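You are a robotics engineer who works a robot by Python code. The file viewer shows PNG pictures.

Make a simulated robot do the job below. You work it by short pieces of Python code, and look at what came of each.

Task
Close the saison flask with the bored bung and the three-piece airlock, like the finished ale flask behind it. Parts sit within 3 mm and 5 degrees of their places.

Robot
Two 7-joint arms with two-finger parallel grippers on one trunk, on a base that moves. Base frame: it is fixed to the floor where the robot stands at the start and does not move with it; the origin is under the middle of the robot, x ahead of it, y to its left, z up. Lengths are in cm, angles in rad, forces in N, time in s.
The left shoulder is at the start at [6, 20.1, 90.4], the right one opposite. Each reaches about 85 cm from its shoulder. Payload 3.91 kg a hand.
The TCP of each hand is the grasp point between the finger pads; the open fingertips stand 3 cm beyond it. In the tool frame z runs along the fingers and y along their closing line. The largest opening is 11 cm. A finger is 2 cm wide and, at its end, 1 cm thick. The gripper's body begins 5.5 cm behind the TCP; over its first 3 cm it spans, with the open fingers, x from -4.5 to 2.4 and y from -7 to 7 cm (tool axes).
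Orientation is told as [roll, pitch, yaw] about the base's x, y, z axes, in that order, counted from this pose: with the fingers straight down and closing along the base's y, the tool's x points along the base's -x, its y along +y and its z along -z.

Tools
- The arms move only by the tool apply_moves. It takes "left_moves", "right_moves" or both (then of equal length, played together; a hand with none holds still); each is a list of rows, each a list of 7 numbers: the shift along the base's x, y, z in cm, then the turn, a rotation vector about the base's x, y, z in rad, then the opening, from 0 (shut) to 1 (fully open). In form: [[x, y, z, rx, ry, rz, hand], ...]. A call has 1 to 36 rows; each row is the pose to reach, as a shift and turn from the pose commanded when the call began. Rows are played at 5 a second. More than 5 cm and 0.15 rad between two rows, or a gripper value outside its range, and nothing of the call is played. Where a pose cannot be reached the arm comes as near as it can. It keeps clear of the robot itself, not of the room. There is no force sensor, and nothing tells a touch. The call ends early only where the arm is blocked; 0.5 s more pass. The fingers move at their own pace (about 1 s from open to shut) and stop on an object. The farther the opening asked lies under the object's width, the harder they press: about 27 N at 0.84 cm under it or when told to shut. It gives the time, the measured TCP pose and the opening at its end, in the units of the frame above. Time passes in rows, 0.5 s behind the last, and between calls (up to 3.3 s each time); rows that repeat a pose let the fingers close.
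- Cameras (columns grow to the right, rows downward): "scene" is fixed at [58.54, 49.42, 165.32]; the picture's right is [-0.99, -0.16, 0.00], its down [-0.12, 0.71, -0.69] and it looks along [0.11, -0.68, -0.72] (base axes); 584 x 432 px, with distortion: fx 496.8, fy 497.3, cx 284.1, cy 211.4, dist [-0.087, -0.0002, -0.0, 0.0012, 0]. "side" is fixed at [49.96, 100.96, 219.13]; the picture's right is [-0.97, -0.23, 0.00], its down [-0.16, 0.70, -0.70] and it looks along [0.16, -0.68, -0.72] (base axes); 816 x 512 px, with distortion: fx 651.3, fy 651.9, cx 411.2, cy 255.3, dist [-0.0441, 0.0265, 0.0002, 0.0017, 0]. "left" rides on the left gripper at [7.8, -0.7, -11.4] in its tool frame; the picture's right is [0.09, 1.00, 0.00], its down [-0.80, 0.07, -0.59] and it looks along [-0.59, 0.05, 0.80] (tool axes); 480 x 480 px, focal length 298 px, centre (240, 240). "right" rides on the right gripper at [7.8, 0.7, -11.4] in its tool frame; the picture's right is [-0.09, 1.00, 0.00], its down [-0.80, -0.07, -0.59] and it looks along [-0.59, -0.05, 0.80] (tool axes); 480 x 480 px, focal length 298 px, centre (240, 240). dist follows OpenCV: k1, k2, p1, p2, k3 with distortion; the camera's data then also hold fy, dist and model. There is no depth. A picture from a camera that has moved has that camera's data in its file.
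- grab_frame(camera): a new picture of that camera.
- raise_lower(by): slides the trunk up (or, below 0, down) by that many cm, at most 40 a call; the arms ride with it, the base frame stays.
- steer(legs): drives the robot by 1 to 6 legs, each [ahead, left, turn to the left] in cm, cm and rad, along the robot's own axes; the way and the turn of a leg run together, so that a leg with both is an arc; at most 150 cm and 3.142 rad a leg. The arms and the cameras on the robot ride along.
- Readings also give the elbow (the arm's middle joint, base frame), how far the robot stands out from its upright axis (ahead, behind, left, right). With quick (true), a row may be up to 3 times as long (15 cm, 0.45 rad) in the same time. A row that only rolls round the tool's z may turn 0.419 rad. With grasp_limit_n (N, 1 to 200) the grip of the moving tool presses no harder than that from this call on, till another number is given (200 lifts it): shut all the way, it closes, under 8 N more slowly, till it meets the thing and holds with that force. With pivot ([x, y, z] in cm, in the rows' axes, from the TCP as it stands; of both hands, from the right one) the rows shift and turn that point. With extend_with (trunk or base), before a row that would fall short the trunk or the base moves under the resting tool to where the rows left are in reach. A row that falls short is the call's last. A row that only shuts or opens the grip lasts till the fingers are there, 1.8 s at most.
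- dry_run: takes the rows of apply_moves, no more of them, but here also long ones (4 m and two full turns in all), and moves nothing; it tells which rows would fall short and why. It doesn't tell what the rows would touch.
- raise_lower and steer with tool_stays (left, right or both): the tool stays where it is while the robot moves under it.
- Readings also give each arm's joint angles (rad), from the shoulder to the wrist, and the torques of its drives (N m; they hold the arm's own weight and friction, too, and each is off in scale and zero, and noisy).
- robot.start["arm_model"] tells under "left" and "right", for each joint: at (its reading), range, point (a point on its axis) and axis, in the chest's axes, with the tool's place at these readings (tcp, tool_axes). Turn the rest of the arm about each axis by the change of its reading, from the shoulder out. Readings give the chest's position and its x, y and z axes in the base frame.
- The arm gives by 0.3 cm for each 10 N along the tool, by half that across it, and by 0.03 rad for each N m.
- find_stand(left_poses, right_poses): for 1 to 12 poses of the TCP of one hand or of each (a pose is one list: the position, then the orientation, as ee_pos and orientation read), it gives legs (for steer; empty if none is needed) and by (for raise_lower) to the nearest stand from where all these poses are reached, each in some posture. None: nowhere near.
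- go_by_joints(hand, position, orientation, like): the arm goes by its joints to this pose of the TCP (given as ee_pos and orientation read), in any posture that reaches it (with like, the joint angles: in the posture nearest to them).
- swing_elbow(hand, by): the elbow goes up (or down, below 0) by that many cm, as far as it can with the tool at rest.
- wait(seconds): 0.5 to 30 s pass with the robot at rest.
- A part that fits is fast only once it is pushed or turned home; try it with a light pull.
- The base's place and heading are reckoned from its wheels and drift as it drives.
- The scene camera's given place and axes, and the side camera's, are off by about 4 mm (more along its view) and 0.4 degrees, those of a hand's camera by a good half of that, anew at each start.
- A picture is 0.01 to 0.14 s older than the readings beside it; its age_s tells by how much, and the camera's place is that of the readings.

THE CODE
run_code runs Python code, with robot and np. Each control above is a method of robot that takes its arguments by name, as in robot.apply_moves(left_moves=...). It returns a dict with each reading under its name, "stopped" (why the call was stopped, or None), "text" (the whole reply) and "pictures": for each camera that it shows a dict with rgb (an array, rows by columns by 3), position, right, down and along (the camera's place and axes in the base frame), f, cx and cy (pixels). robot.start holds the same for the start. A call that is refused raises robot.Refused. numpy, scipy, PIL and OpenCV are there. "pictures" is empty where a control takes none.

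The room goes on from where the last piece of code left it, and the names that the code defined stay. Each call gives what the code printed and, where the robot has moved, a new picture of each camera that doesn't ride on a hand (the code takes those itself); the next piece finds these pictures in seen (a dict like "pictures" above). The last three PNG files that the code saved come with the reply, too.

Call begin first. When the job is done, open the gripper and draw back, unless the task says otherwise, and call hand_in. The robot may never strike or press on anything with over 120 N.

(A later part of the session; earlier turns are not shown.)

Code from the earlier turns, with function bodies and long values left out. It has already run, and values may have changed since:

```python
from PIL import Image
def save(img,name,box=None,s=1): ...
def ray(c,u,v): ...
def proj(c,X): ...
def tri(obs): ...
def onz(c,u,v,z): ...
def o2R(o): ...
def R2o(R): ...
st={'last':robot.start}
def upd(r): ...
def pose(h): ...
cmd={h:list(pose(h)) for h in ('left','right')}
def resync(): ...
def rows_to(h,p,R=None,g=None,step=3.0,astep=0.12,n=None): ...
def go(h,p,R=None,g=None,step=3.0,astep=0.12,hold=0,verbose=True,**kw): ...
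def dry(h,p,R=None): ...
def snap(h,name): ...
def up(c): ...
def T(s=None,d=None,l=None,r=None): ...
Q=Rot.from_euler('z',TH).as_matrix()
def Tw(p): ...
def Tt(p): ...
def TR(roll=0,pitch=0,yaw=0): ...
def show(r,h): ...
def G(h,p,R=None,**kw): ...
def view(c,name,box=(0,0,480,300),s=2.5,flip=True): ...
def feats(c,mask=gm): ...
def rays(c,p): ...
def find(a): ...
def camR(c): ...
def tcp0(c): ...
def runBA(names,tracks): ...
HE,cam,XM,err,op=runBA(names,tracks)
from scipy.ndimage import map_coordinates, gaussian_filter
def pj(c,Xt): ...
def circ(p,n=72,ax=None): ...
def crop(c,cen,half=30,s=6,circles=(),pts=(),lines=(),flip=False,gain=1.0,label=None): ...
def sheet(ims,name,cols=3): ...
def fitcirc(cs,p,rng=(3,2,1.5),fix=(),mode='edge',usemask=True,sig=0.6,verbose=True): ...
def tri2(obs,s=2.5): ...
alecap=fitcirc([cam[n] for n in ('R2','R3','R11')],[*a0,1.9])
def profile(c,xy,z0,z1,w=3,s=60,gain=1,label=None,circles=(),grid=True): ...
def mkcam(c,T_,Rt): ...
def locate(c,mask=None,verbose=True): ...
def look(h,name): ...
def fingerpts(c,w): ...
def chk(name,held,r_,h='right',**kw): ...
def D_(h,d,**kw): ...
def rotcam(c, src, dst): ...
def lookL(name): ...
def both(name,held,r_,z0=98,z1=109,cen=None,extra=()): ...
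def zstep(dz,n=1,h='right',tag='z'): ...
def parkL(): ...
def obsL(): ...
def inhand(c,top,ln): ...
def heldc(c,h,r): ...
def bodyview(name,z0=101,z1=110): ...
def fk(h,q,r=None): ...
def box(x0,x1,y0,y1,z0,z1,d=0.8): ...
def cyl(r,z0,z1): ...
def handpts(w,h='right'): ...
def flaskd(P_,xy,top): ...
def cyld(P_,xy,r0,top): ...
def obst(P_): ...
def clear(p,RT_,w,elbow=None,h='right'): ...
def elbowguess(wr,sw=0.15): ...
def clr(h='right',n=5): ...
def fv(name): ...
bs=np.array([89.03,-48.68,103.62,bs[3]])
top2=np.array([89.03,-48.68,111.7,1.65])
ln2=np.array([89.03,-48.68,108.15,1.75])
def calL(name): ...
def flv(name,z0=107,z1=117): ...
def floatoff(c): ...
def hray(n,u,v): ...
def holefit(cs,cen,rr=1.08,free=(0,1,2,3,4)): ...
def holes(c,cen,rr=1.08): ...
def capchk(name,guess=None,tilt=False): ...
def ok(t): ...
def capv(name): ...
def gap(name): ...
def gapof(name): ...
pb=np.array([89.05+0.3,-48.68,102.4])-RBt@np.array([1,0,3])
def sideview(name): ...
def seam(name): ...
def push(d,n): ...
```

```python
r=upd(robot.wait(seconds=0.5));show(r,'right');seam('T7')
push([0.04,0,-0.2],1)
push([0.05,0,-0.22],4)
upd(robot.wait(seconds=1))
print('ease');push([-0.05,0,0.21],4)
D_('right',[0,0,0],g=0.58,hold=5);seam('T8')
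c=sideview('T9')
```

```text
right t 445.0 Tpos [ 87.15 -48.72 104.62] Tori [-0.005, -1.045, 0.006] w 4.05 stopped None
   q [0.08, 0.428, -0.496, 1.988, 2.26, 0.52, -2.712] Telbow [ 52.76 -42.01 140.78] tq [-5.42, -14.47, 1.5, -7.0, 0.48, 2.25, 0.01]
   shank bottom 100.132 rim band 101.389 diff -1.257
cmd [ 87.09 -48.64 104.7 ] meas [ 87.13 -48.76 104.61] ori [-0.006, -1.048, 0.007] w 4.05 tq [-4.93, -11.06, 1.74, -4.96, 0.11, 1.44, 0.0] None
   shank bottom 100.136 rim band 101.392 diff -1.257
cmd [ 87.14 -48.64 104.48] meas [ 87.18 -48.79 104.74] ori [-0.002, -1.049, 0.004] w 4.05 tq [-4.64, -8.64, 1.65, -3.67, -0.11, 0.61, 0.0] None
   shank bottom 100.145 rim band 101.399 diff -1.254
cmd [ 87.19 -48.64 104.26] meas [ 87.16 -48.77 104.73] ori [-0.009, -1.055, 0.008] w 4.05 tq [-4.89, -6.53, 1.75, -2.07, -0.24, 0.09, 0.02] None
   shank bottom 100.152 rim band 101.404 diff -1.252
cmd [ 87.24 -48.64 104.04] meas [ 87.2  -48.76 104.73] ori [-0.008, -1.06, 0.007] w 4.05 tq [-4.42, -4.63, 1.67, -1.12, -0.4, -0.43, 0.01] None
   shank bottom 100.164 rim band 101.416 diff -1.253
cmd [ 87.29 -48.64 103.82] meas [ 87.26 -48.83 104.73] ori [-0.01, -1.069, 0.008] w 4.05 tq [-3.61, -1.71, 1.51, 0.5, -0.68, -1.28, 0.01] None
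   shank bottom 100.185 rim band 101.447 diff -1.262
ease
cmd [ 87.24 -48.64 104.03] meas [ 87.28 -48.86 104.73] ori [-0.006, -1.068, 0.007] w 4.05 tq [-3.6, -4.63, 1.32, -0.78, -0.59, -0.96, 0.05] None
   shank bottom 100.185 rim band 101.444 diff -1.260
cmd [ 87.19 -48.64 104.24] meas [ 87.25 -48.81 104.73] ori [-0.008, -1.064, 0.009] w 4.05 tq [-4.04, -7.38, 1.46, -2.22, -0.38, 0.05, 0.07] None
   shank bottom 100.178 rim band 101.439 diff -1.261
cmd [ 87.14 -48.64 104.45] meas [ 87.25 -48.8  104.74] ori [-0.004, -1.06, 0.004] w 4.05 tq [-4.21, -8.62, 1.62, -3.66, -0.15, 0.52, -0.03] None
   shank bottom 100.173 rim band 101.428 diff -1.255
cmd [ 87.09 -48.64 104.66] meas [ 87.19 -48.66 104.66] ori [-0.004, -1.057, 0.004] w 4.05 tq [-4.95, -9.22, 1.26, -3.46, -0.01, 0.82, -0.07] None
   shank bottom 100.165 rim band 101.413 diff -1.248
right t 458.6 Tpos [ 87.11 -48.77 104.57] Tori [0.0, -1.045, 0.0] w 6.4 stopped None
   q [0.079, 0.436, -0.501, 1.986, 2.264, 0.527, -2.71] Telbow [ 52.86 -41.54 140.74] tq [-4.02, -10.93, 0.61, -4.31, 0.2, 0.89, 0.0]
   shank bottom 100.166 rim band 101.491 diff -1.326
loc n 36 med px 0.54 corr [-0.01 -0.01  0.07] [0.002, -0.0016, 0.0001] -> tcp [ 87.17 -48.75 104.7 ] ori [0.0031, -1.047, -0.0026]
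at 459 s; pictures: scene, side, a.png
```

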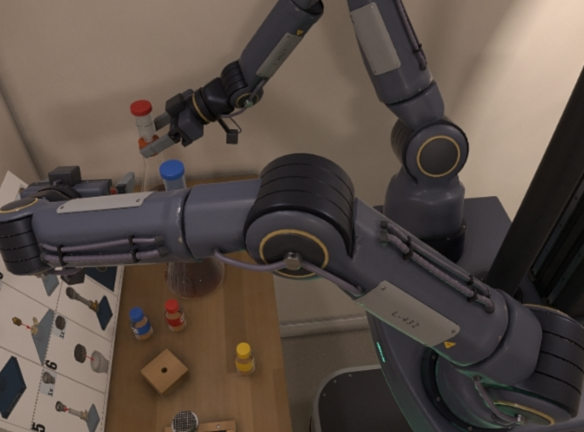

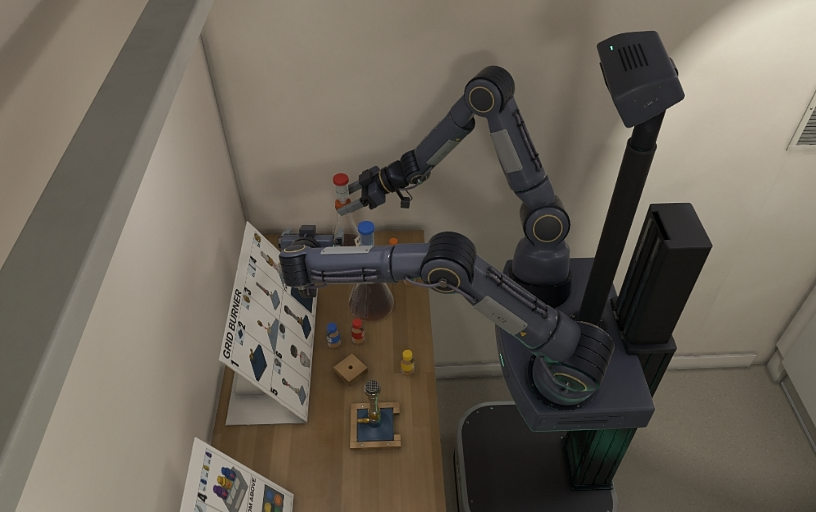

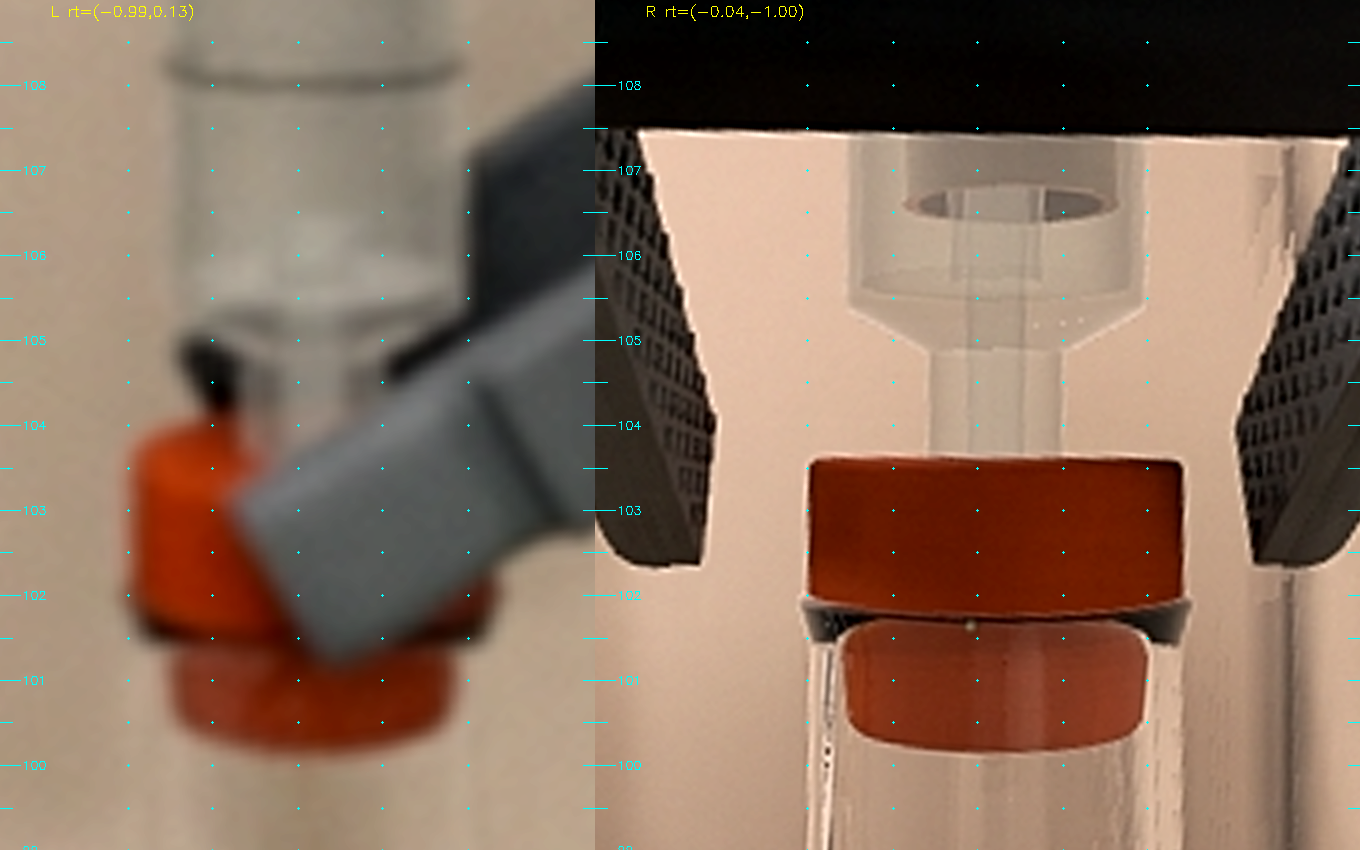

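```python
G('right',[79,-48.7,105],step=0.8)
c=look('right','T10')
G('right',[78,-48.7,114],step=1.5)
G('right',[80,-48.7,121],TR(0,0,0),step=1.5,astep=0.08)
G('right',[88.6,-48.85,119],g=0.48,step=1.5,hold=1)
c=look('right','U1');hc=holefit([c],[88.85,-48.9,111.85],1.102,free=(0,1,2,4));holefit([c],hc,1.102,free=(0,1,2,4,5,6));hc=holefit([c],[*hc[:2],111.85],1.102,free=(0,1,4))
bs[:2]=hc[:2];top2[:2]=hc[:2];ln2[:2]=hc[:2]
LREF=calL('LU1');gap('G23')
d=hc[:3]-c['tcpT'];print('cap-tcp',d)
D_('right',[d[0],d[1]-0.03,113.6-Tt(cmd['right'][0])[2]],step=0.5,hold=2)
for i in range(3):
    c=look('right','U2');hc=holefit([c],hc,1.102,free=(0,1,2,4));t=c['RT'].T@(hc[:3]-c['tcpT']);print('tool',t)
    if abs(t[1]-0.03)<0.03: break
    D_('right',[0,0.8*(t[1]-0.03),0],hold=2,verbose=False)
Image.fromarray(np.hstack([profile(cam['G23'],bs,99,113,3,60,1.7,'L',[bs]),profile(cam['T10'],bs,99,113,3,60,1.5,'R')])).save('a.png')
```

```text
right t 461.1 Tpos [ 79.03 -48.75 104.93] Tori [0.0, -1.045, 0.0] w 6.4 stopped None
   q [0.105, 0.267, -0.581, 2.22, 2.203, 0.618, -2.798] Telbow [ 47.55 -42.57 142.94] tq [-2.73, -7.82, 0.7, -3.81, 0.09, 1.0, 0.02]
loc n 73 med px 0.35 corr [0.04 0.02 0.09] [-0.0004, -0.0021, -0.0011] -> tcp [ 79.07 -48.75 105.03] ori [-0.0018, -1.0469, 0.0004]
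right t 462.9 Tpos [ 78.24 -48.82 114.03] Tori [0.0, -1.045, 0.0] w 6.4 stopped None
   q [0.028, -0.049, -0.501, 2.164, 1.684, 0.283, -2.271] Telbow [ 37.27 -41.94 144.06] tq [-1.96, -4.28, 1.92, -5.45, 0.27, 0.74, -0.02]
right t 466.3 Tpos [ 80.15 -48.67 121.01] Tori [0.003, 0.002, -0.002] w 6.4 stopped None
   q [0.171, 0.319, 0.003, 1.197, -0.346, 1.564, -0.175] Telbow [ 49.18 -42.89 141.97] tq [-4.21, -12.12, 1.7, -5.68, -0.02, -0.05, 0.02]
right t 468.0 Tpos [ 88.77 -48.85 118.95] Tori [0.005, 0.003, -0.002] w 5.26 stopped None
   q [0.157, 0.614, 0.002, 0.813, -0.346, 1.651, -0.194] Telbow [ 58.06 -42.72 137.01] tq [-5.61, -15.92, 1.43, -5.73, -0.04, -0.07, 0.03]
loc n 66 med px 0.42 corr [-0.    0.01  0.01] [-0.0029, 0.0003, 0.0004] -> tcp [ 88.81 -48.93 118.98] ori [0.0023, 0.0041, -0.0016]
holes [88.854, -48.813, 111.868, 1.102, 1.521, 0.0, 0.0] err 0.02
holes [88.854, -48.813, 111.87, 1.102, 2.568, -0.001, 0.001] err 0.02
holes [88.862, -48.813, 111.85, 1.102, 1.521, 0.0, 0.0] err 0.02
loc n 0 med px None corr [0. 0. 0.] [0.0, 0.0, 0.0] -> tcp [ 93.94 -24.02 114.86] ori [0.004, -1.1, -1.62]
fit [89.334, -48.813, 103.247, 2.112] mad 0.23
   rim 101.59 bung-rim -1.45 line-bung 7.87
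cap-tcp [ 0.05  0.12 -7.13]
right t 470.6 Tpos [ 88.83 -48.88 113.54] Tori [0.005, 0.003, -0.002] w 5.26 stopped None
   q [0.188, 0.618, -0.005, 0.976, -0.34, 1.485, -0.173] Telbow [ 57.88 -43.36 137.13] tq [-5.75, -16.3, 1.57, -5.9, -0.02, 0.01, 0.01]
loc n 62 med px 0.44 corr [-0.08  0.02 -0.04] [-0.0031, -0.0002, 0.002] -> tcp [ 88.89 -48.86 113.51] ori [0.0019, 0.0036, -0.0]
holes [88.89, -48.832, 111.844, 1.102, 0.475, 0.0, 0.0] err 0.04
tool [-0.01  0.02  1.67]
at 471 s; pictures: scene, side, a.png
```

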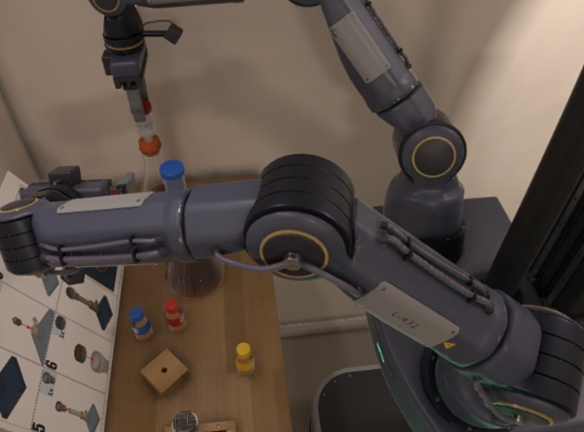

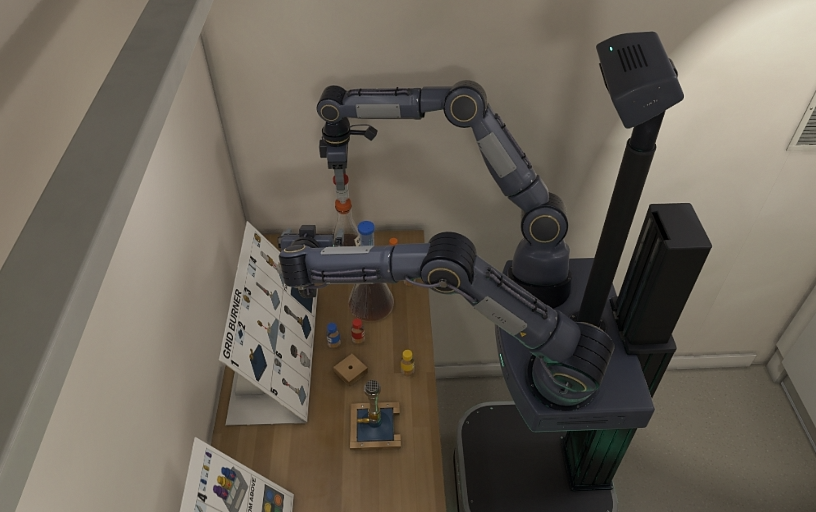

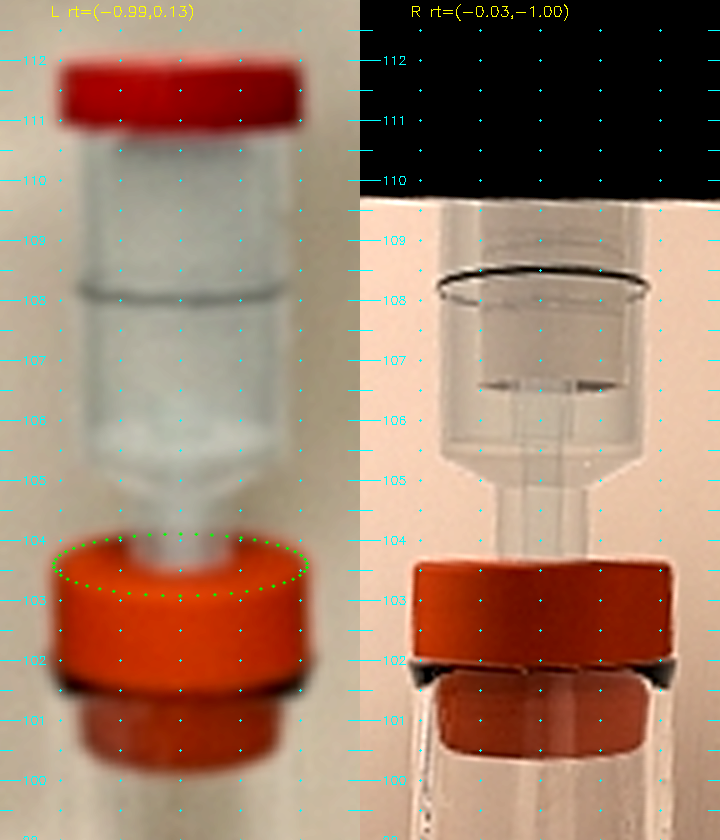

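```python
D_('right',[0,0,0],g=0.39,hold=2)
D_('right',[0,0,0],g=0.0,hold=9,grasp_limit_n=3);gap('G24')
for i in range(5):
    zstep(0.1,1);rim,g_=gap('G25')
    c=locate(snap('right','U3'),verbose=False);hc=holefit([c],hc,1.102,free=(0,1,2,4));print('   tool',c['RT'].T@(hc[:3]-c['tcpT']))
    if g_>-1.38: break
sheet([profile(cam[n],bs,99,114,3,60,1.7,n,[bs]) for n in ('G23','G24','G25')],'a.png')
```

```text
right t 472.0 Tpos [ 88.8  -48.85 113.54] Tori [0.004, -0.002, -0.004] w 4.3 stopped None
   q [0.19, 0.609, -0.003, 0.99, -0.339, 1.473, -0.171] Telbow [ 57.8  -43.47 137.02] tq [-5.57, -15.89, 1.65, -5.87, -0.01, 0.01, 0.03]
right t 474.6 Tpos [ 88.81 -48.86 113.55] Tori [-0.001, -0.001, -0.001] w 4.02 stopped None
   q [0.187, 0.611, -0.005, 0.986, -0.342, 1.477, -0.171] Telbow [ 57.86 -43.35 137.04] tq [-5.46, -15.44, 1.53, -5.5, 0.07, 0.35, 0.05]
   rim 101.61 bung-rim -1.45 line-bung 7.87
cmd z 113.70 meas [ 88.73 -48.83 113.64] ori [0.001, 0.001, -0.001] w 4.03 tq [-6.7, -17.7, 2.22, -6.43, 0.22, 0.04, -0.03] None
   rim 101.62 bung-rim -1.45 line-bung 7.87
holes [88.803, -48.764, 111.912, 1.102, 0.479, 0.0, 0.0] err 0.04
   tool [-0.04  0.04  1.73]
cmd z 113.80 meas [ 88.81 -48.71 113.71] ori [0.001, 0.001, -0.001] w 4.02 tq [-6.62, -16.84, 2.3, -7.01, 0.23, 0.0, 0.01] None
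   rim 101.59 bung-rim -1.45 line-bung 7.87
holes [88.951, -48.686, 111.822, 1.102, 0.48, 0.0, 0.0] err 0.06
   tool [-0.05  0.04  1.84]
cmd z 113.90 meas [ 88.82 -48.86 113.75] ori [0.001, 0.001, -0.001] w 4.02 tq [-6.66, -17.1, 2.22, -6.88, 0.23, -0.07, 0.01] None
   rim 101.61 bung-rim -1.46 line-bung 7.88
holes [88.927, -48.739, 111.851, 1.102, 1.524, 0.0, 0.0] err 0.03
   tool [-0.03  0.03  1.93]
cmd z 114.00 meas [ 88.82 -48.85 113.86] ori [0.001, 0.001, -0.001] w 4.02 tq [-6.47, -17.43, 2.18, -6.82, 0.22, 0.12, 0.04] None
   rim 101.61 bung-rim -1.45 line-bung 7.87
holes [88.853, -48.753, 111.879, 1.102, 0.474, 0.0, 0.0] err 0.03
   tool [-0.02  0.04  2.02]
cmd z 114.10 meas [ 88.86 -48.79 114.03] ori [0.001, 0.001, -0.001] w 4.02 tq [-6.66, -16.98, 2.11, -6.84, 0.22, -0.03, 0.02] None
   rim 101.60 bung-rim -1.45 line-bung 7.87
holes [88.92, -48.77, 111.824, 1.102, 2.571, 0.0, 0.0] err 0.04
   tool [-0.01  0.03  2.12]
at 479 s; pictures: scene, side, a.png
```

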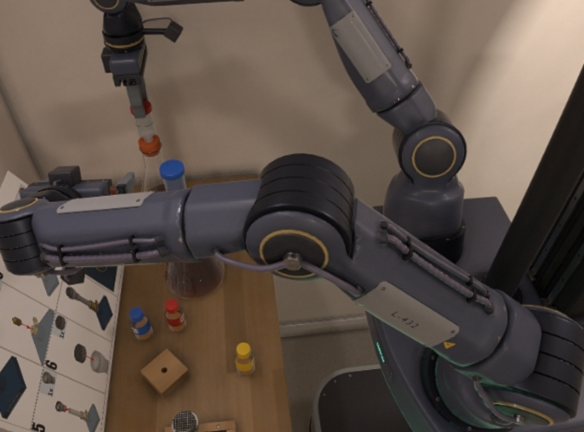

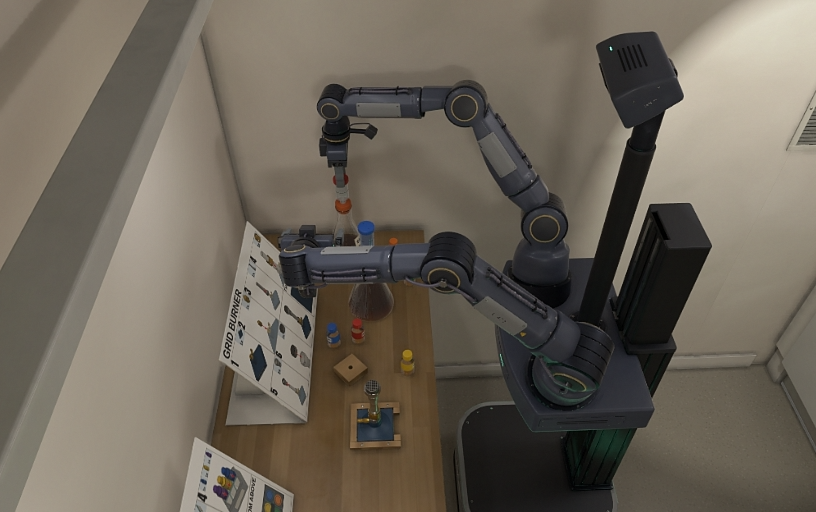

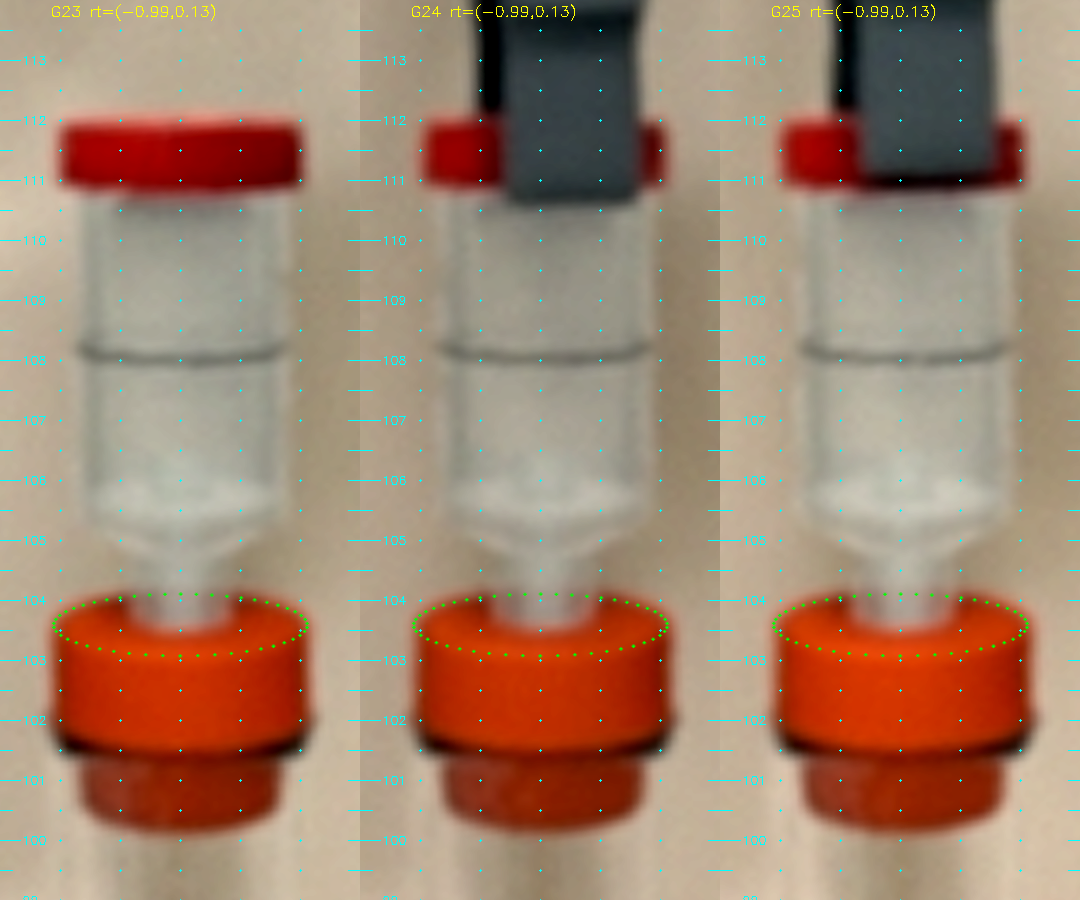

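```python
D_('right',[0,0,0],g=0.55,hold=4,grasp_limit_n=200);gap('G26')
D_('right',[0,0,6],step=1);gap('G27')
parkL()
G('right',[78,-48,121],step=2)
G('right',[77,-48.7,114],TR(0,-1.05,0),step=1.5,astep=0.08)
G('right',[77,-48.7,110],step=1.5,hold=1);clr();look('right','V1')
Rv=TR(0,-1.05,-0.55)
for p in ([76,-42,110],[76,-42,112]): print(clear(np.array(p,float),Q.T@Rv,6,elbowguess(np.array(p)-20.5*(Q.T@Rv)[:,2]))[:4])
dry('right',Tw([76,-42,112]),Rv)
sheet([profile(cam['V1'],bs,99,113,3,70,1.8,'saison'),profile(cam['R12'],alecap,99,113,3,70,1.3,'ale')],'a.png',2)
```

```text
right t 480.4 Tpos [ 89.01 -48.77 114.15] Tori [0.002, 0.002, -0.003] w 6.05 stopped None
   q [0.183, 0.614, -0.005, 0.965, -0.34, 1.497, -0.173] Telbow [ 57.87 -43.45 137.04] tq [-5.62, -15.72, 1.61, -5.83, -0.03, 0.02, 0.0]
   rim 101.61 bung-rim -1.45 line-bung 7.87
right t 482.5 Tpos [ 88.9  -48.87 120.24] Tori [0.002, 0.002, -0.003] w 6.05 stopped None
   q [0.143, 0.618, -0.005, 0.777, -0.344, 1.684, -0.197] Telbow [ 58.23 -42.51 137.16] tq [-5.52, -15.65, 1.18, -5.93, 0.0, 0.01, 0.0]
   rim 101.61 bung-rim -1.45 line-bung 7.86
left t 489.3 Tpos [ 67.95  24.09 125.82] Tori [-0.005, -0.499, -0.297] w 11.01 stopped None
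   q [-0.663, -0.431, -0.559, 1.784, -0.456, 1.267, -0.255] Telbow [ 27.65  28.67 138.44] tq [-0.6, 5.37, 2.88, -8.79, 0.3, -0.76, 0.14]
right t 491.7 Tpos [ 78.15 -48.04 120.94] Tori [0.0, 0.002, -0.003] w 6.05 stopped None
   q [0.152, 0.26, -0.014, 1.29, -0.34, 1.534, -0.162] Telbow [ 47.41 -42.68 142.52] tq [-3.23, -10.29, 1.49, -6.07, 0.01, -0.1, -0.05]
right t 495.1 Tpos [ 77.04 -48.74 114.  ] Tori [0.002, -1.049, 0.0] w 6.05 stopped None
   q [-0.173, -0.087, -0.709, 2.185, 1.641, 0.272, -2.258] Telbow [ 35.87 -42.38 143.81] tq [-1.16, -2.32, 2.05, -5.34, 0.24, 0.71, -0.03]
right t 496.9 Tpos [ 77.19 -48.71 109.91] Tori [0.0, -1.049, 0.002] w 6.05 stopped None
   q [-0.117, 0.056, -0.754, 2.232, 1.967, 0.445, -2.59] Telbow [ 40.93 -41.96 144.09] tq [-1.97, -4.24, 1.17, -4.15, 0.28, 0.9, 0.0]
clear [(4.8, 'rail', 'wall'), (6.2, 'j6', 'wall'), (6.3, 'fing', 'wall'), (6.8, 'fore', 'wall'), (6.9, 'fing', 'saison')]
loc n 67 med px 0.36 corr [-0.04  0.05 -0.02] [0.0003, 0.0001, 0.0013] -> tcp [ 77.23 -48.65 109.94] ori [0.0008, -1.0489, 0.0027]
[(5.9, 'rail', 'ale'), (6.4, 'fing', 'ale'), (9.1, 'box', 'ale'), (9.5, 'fing', 'saison')]
[(6.4, 'fing', 'ale'), (6.4, 'rail', 'ale'), (9.5, 'fing', 'saison'), (10.0, 'box', 'ale')]
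every row is in reach
at 497 s; pictures: scene, side, a.png
```

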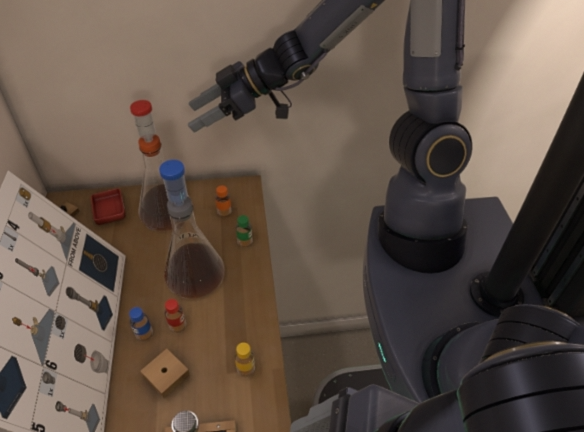

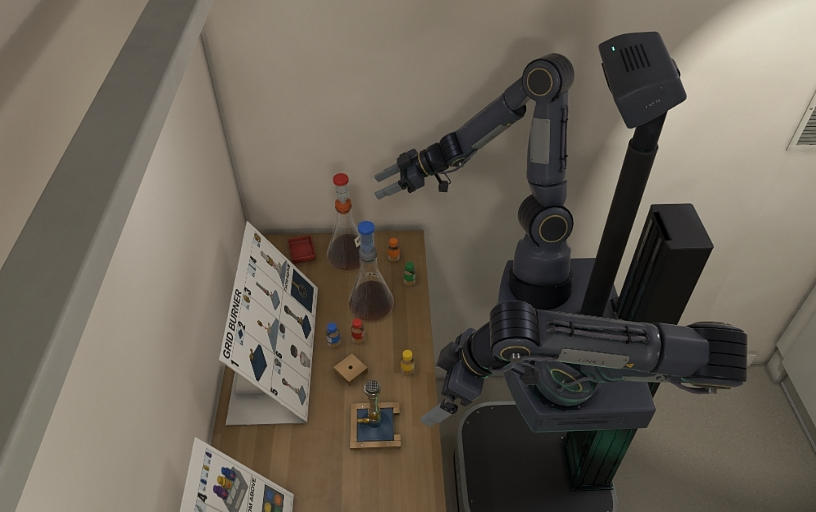

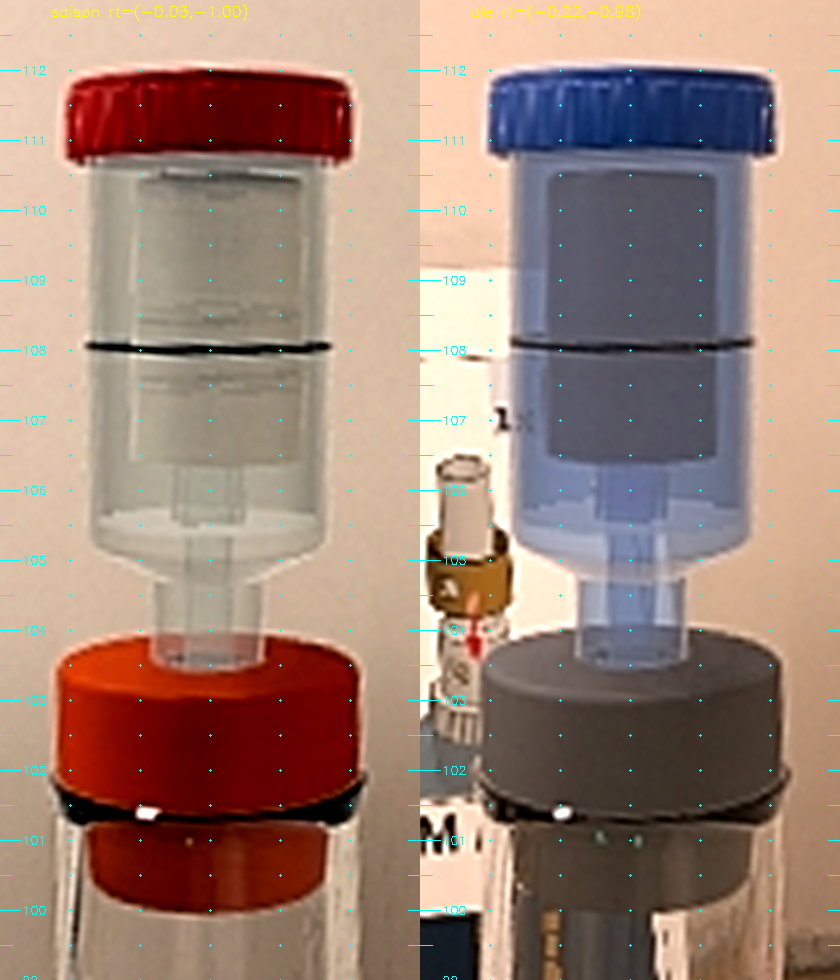

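```python
G('right',[74,-44,112],TR(0,-1.05,-0.25),step=1.5,astep=0.06);clr()
G('right',[76,-41,111],TR(0,-1.05,-0.6),step=1.5,astep=0.06,hold=1);clr();look('right','V2')
def floatcen(n):
    im=profile(cam[n],bs,105,112,3,100,1,None,grid=False).astype(float).mean(2);z=112-np.arange(700)/100
    for z0,z1 in ((106.7,107.5),(109.2,110.2)):
        p=gaussian_filter(im[(z>z0)&(z<z1)].mean(0),2);g=np.abs(np.gradient(p))
        e=lambda a,b:(a+g[a:b].argmax()-300)/100
        print(n,z0,'cup',e(110,140),e(460,490),'float',e(160,215),e(395,445))
floatcen('V1');floatcen('V2')
sheet([profile(cam[n],bs,103,113,3,100,3,n) for n in ('V1','V2')],'a.png',2)
G('right',[68,-38,120],TR(0,-0.7,-0.2),step=2,astep=0.08)
G('right',[64,-32,126],TR(0,-0.45,0),g=1.0,step=2,hold=3)
c=look('right','V3');view(c,'b.png')
```

```text
right t 500.1 Tpos [ 74.1  -43.89 111.89] Tori [-0.001, -1.045, -0.245] w 6.05 stopped None
   q [-1.264, 0.67, -1.943, 2.436, 2.204, 0.651, -2.187] Telbow [ 45.13 -20.73 143.93] tq [-2.03, -2.48, -1.74, -4.99, 0.44, 0.61, 0.0]
clear [(9.0, 'fing', 'ale'), (10.4, 'fing', 'saison'), (10.7, 'rail', 'wall'), (11.0, 'fing', 'wall'), (11.0, 'rail', 'ale')]
right t 501.8 Tpos [ 76.27 -41.02 110.94] Tori [-0.006, -1.048, -0.6] w 6.05 stopped None
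   q [-1.321, 1.03, -1.716, 2.375, 2.566, 0.286, -1.868] Telbow [ 46.19 -10.01 138.51] tq [-3.01, -6.09, -3.51, -4.14, 0.26, 0.22, 0.02]
clear [(5.1, 'rail', 'ale'), (5.4, 'fing', 'ale'), (8.5, 'box', 'ale'), (9.8, 'fing', 'saison'), (10.0, 'wrist', 'ale')]
loc n 4 med px 0.3 corr [ 0.02 -0.01  0.06] [-0.0003, -0.0029, -0.0008] -> tcp [ 76.31 -41.01 111.  ] ori [-0.0047, -1.0508, -0.6019]
V1 106.7 cup -1.71 1.64 float -1.14 1.29
V1 109.2 cup -1.72 1.65 float -1.03 1.29
V2 106.7 cup -1.71 1.66 float -1.13 1.4
V2 109.2 cup -1.72 1.69 float -1.03 1.42
right t 505.1 Tpos [ 68.25 -38.1  119.98] Tori [-0.008, -0.702, -0.197] w 6.05 stopped None
   q [-1.559, 1.04, -2.419, 2.224, 1.021, 1.04, -1.016] Telbow [ 39.35  -8.92 138.59] tq [-1.32, -4.94, -2.41, -6.5, 0.58, -0.47, -0.03]
right t 506.7 Tpos [ 64.26 -32.08 125.99] Tori [-0.007, -0.449, -0.002] w 10.98 stopped None
   q [-1.595, 1.114, -2.525, 1.97, 0.782, 1.546, -0.927] Telbow [ 38.05  -6.97 136.76] tq [-1.36, -6.22, -2.49, -5.8, 0.43, -0.39, 0.01]
loc n 115 med px 0.39 corr [ 0.19 -0.04  0.01] [-0.0004, -0.0005, 0.0049] -> tcp [ 64.4  -32.1  125.94] ori [-0.0075, -0.4493, 0.0031]
at 507 s; pictures: scene, side, a.png, b.png
```

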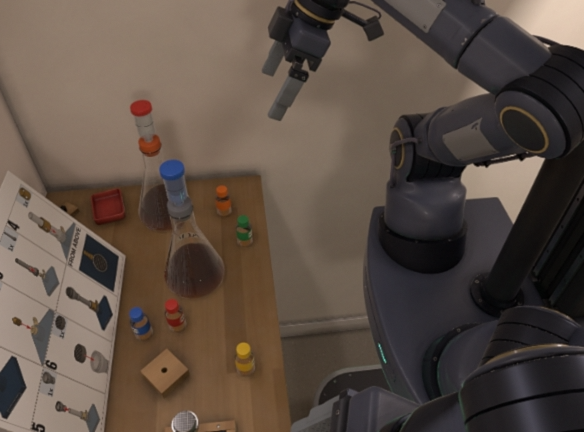

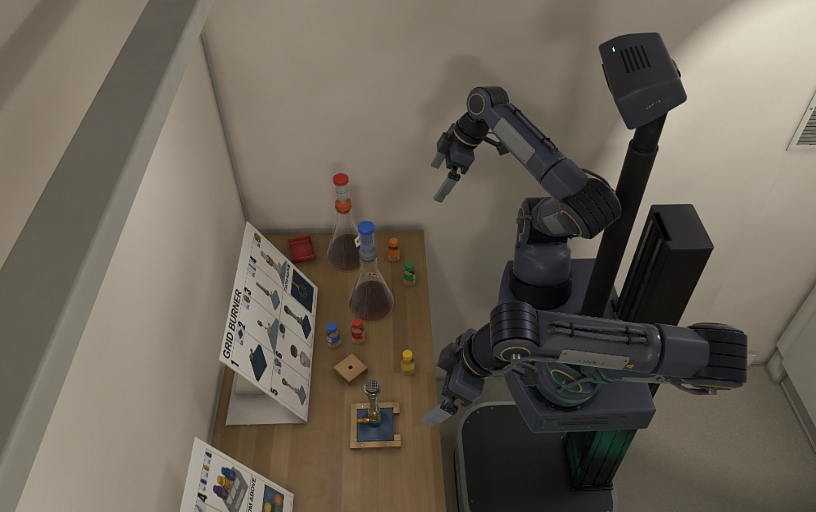

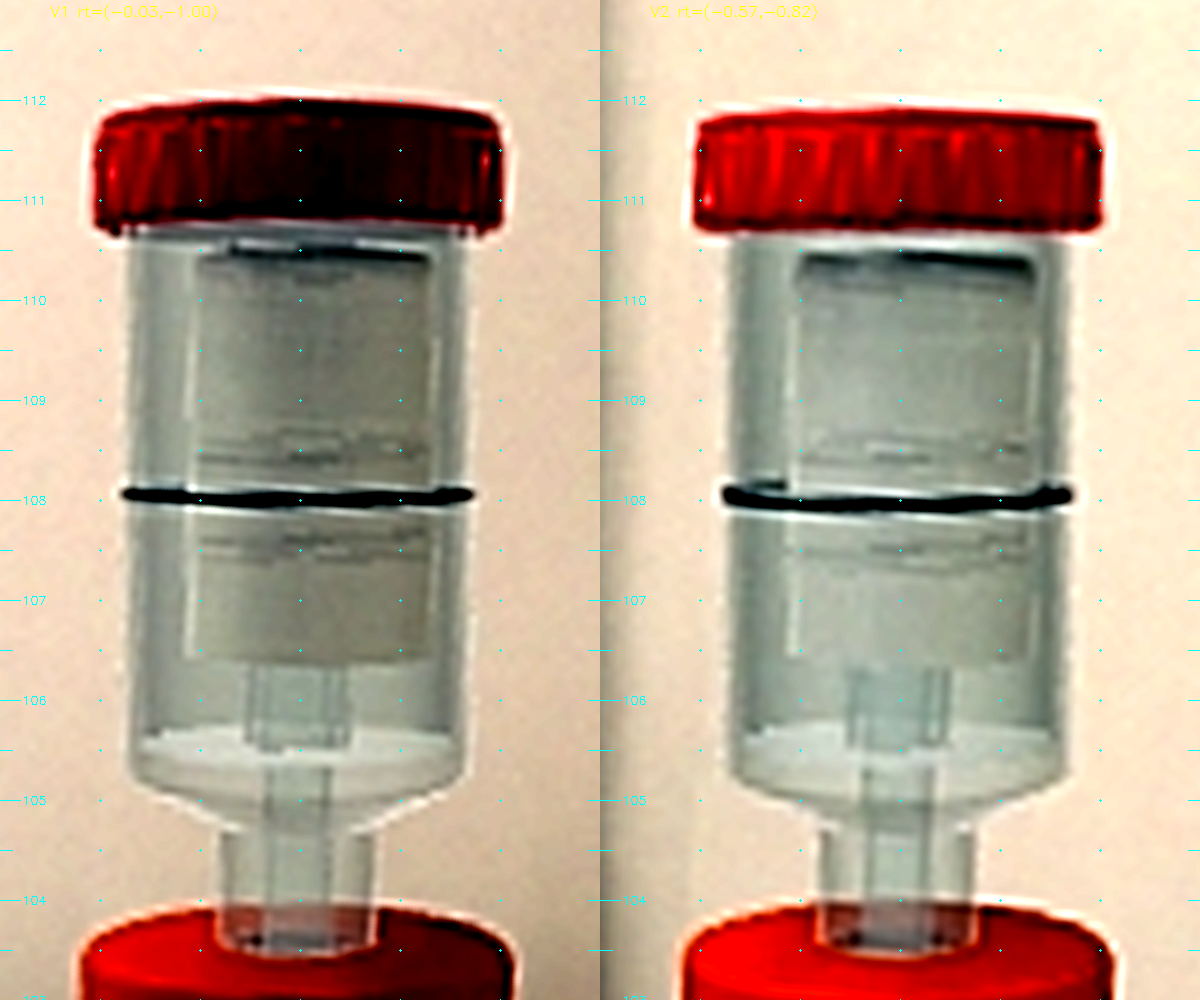

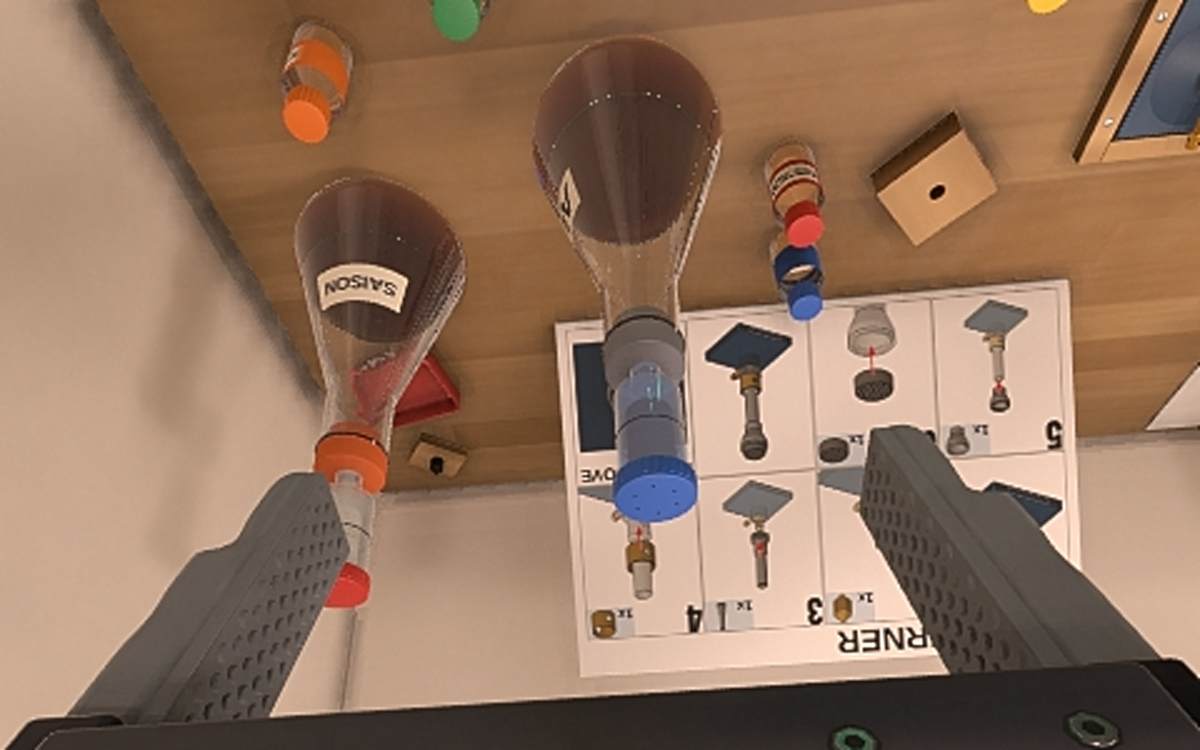

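Request:
hand_in()

```text
Handed in.
```

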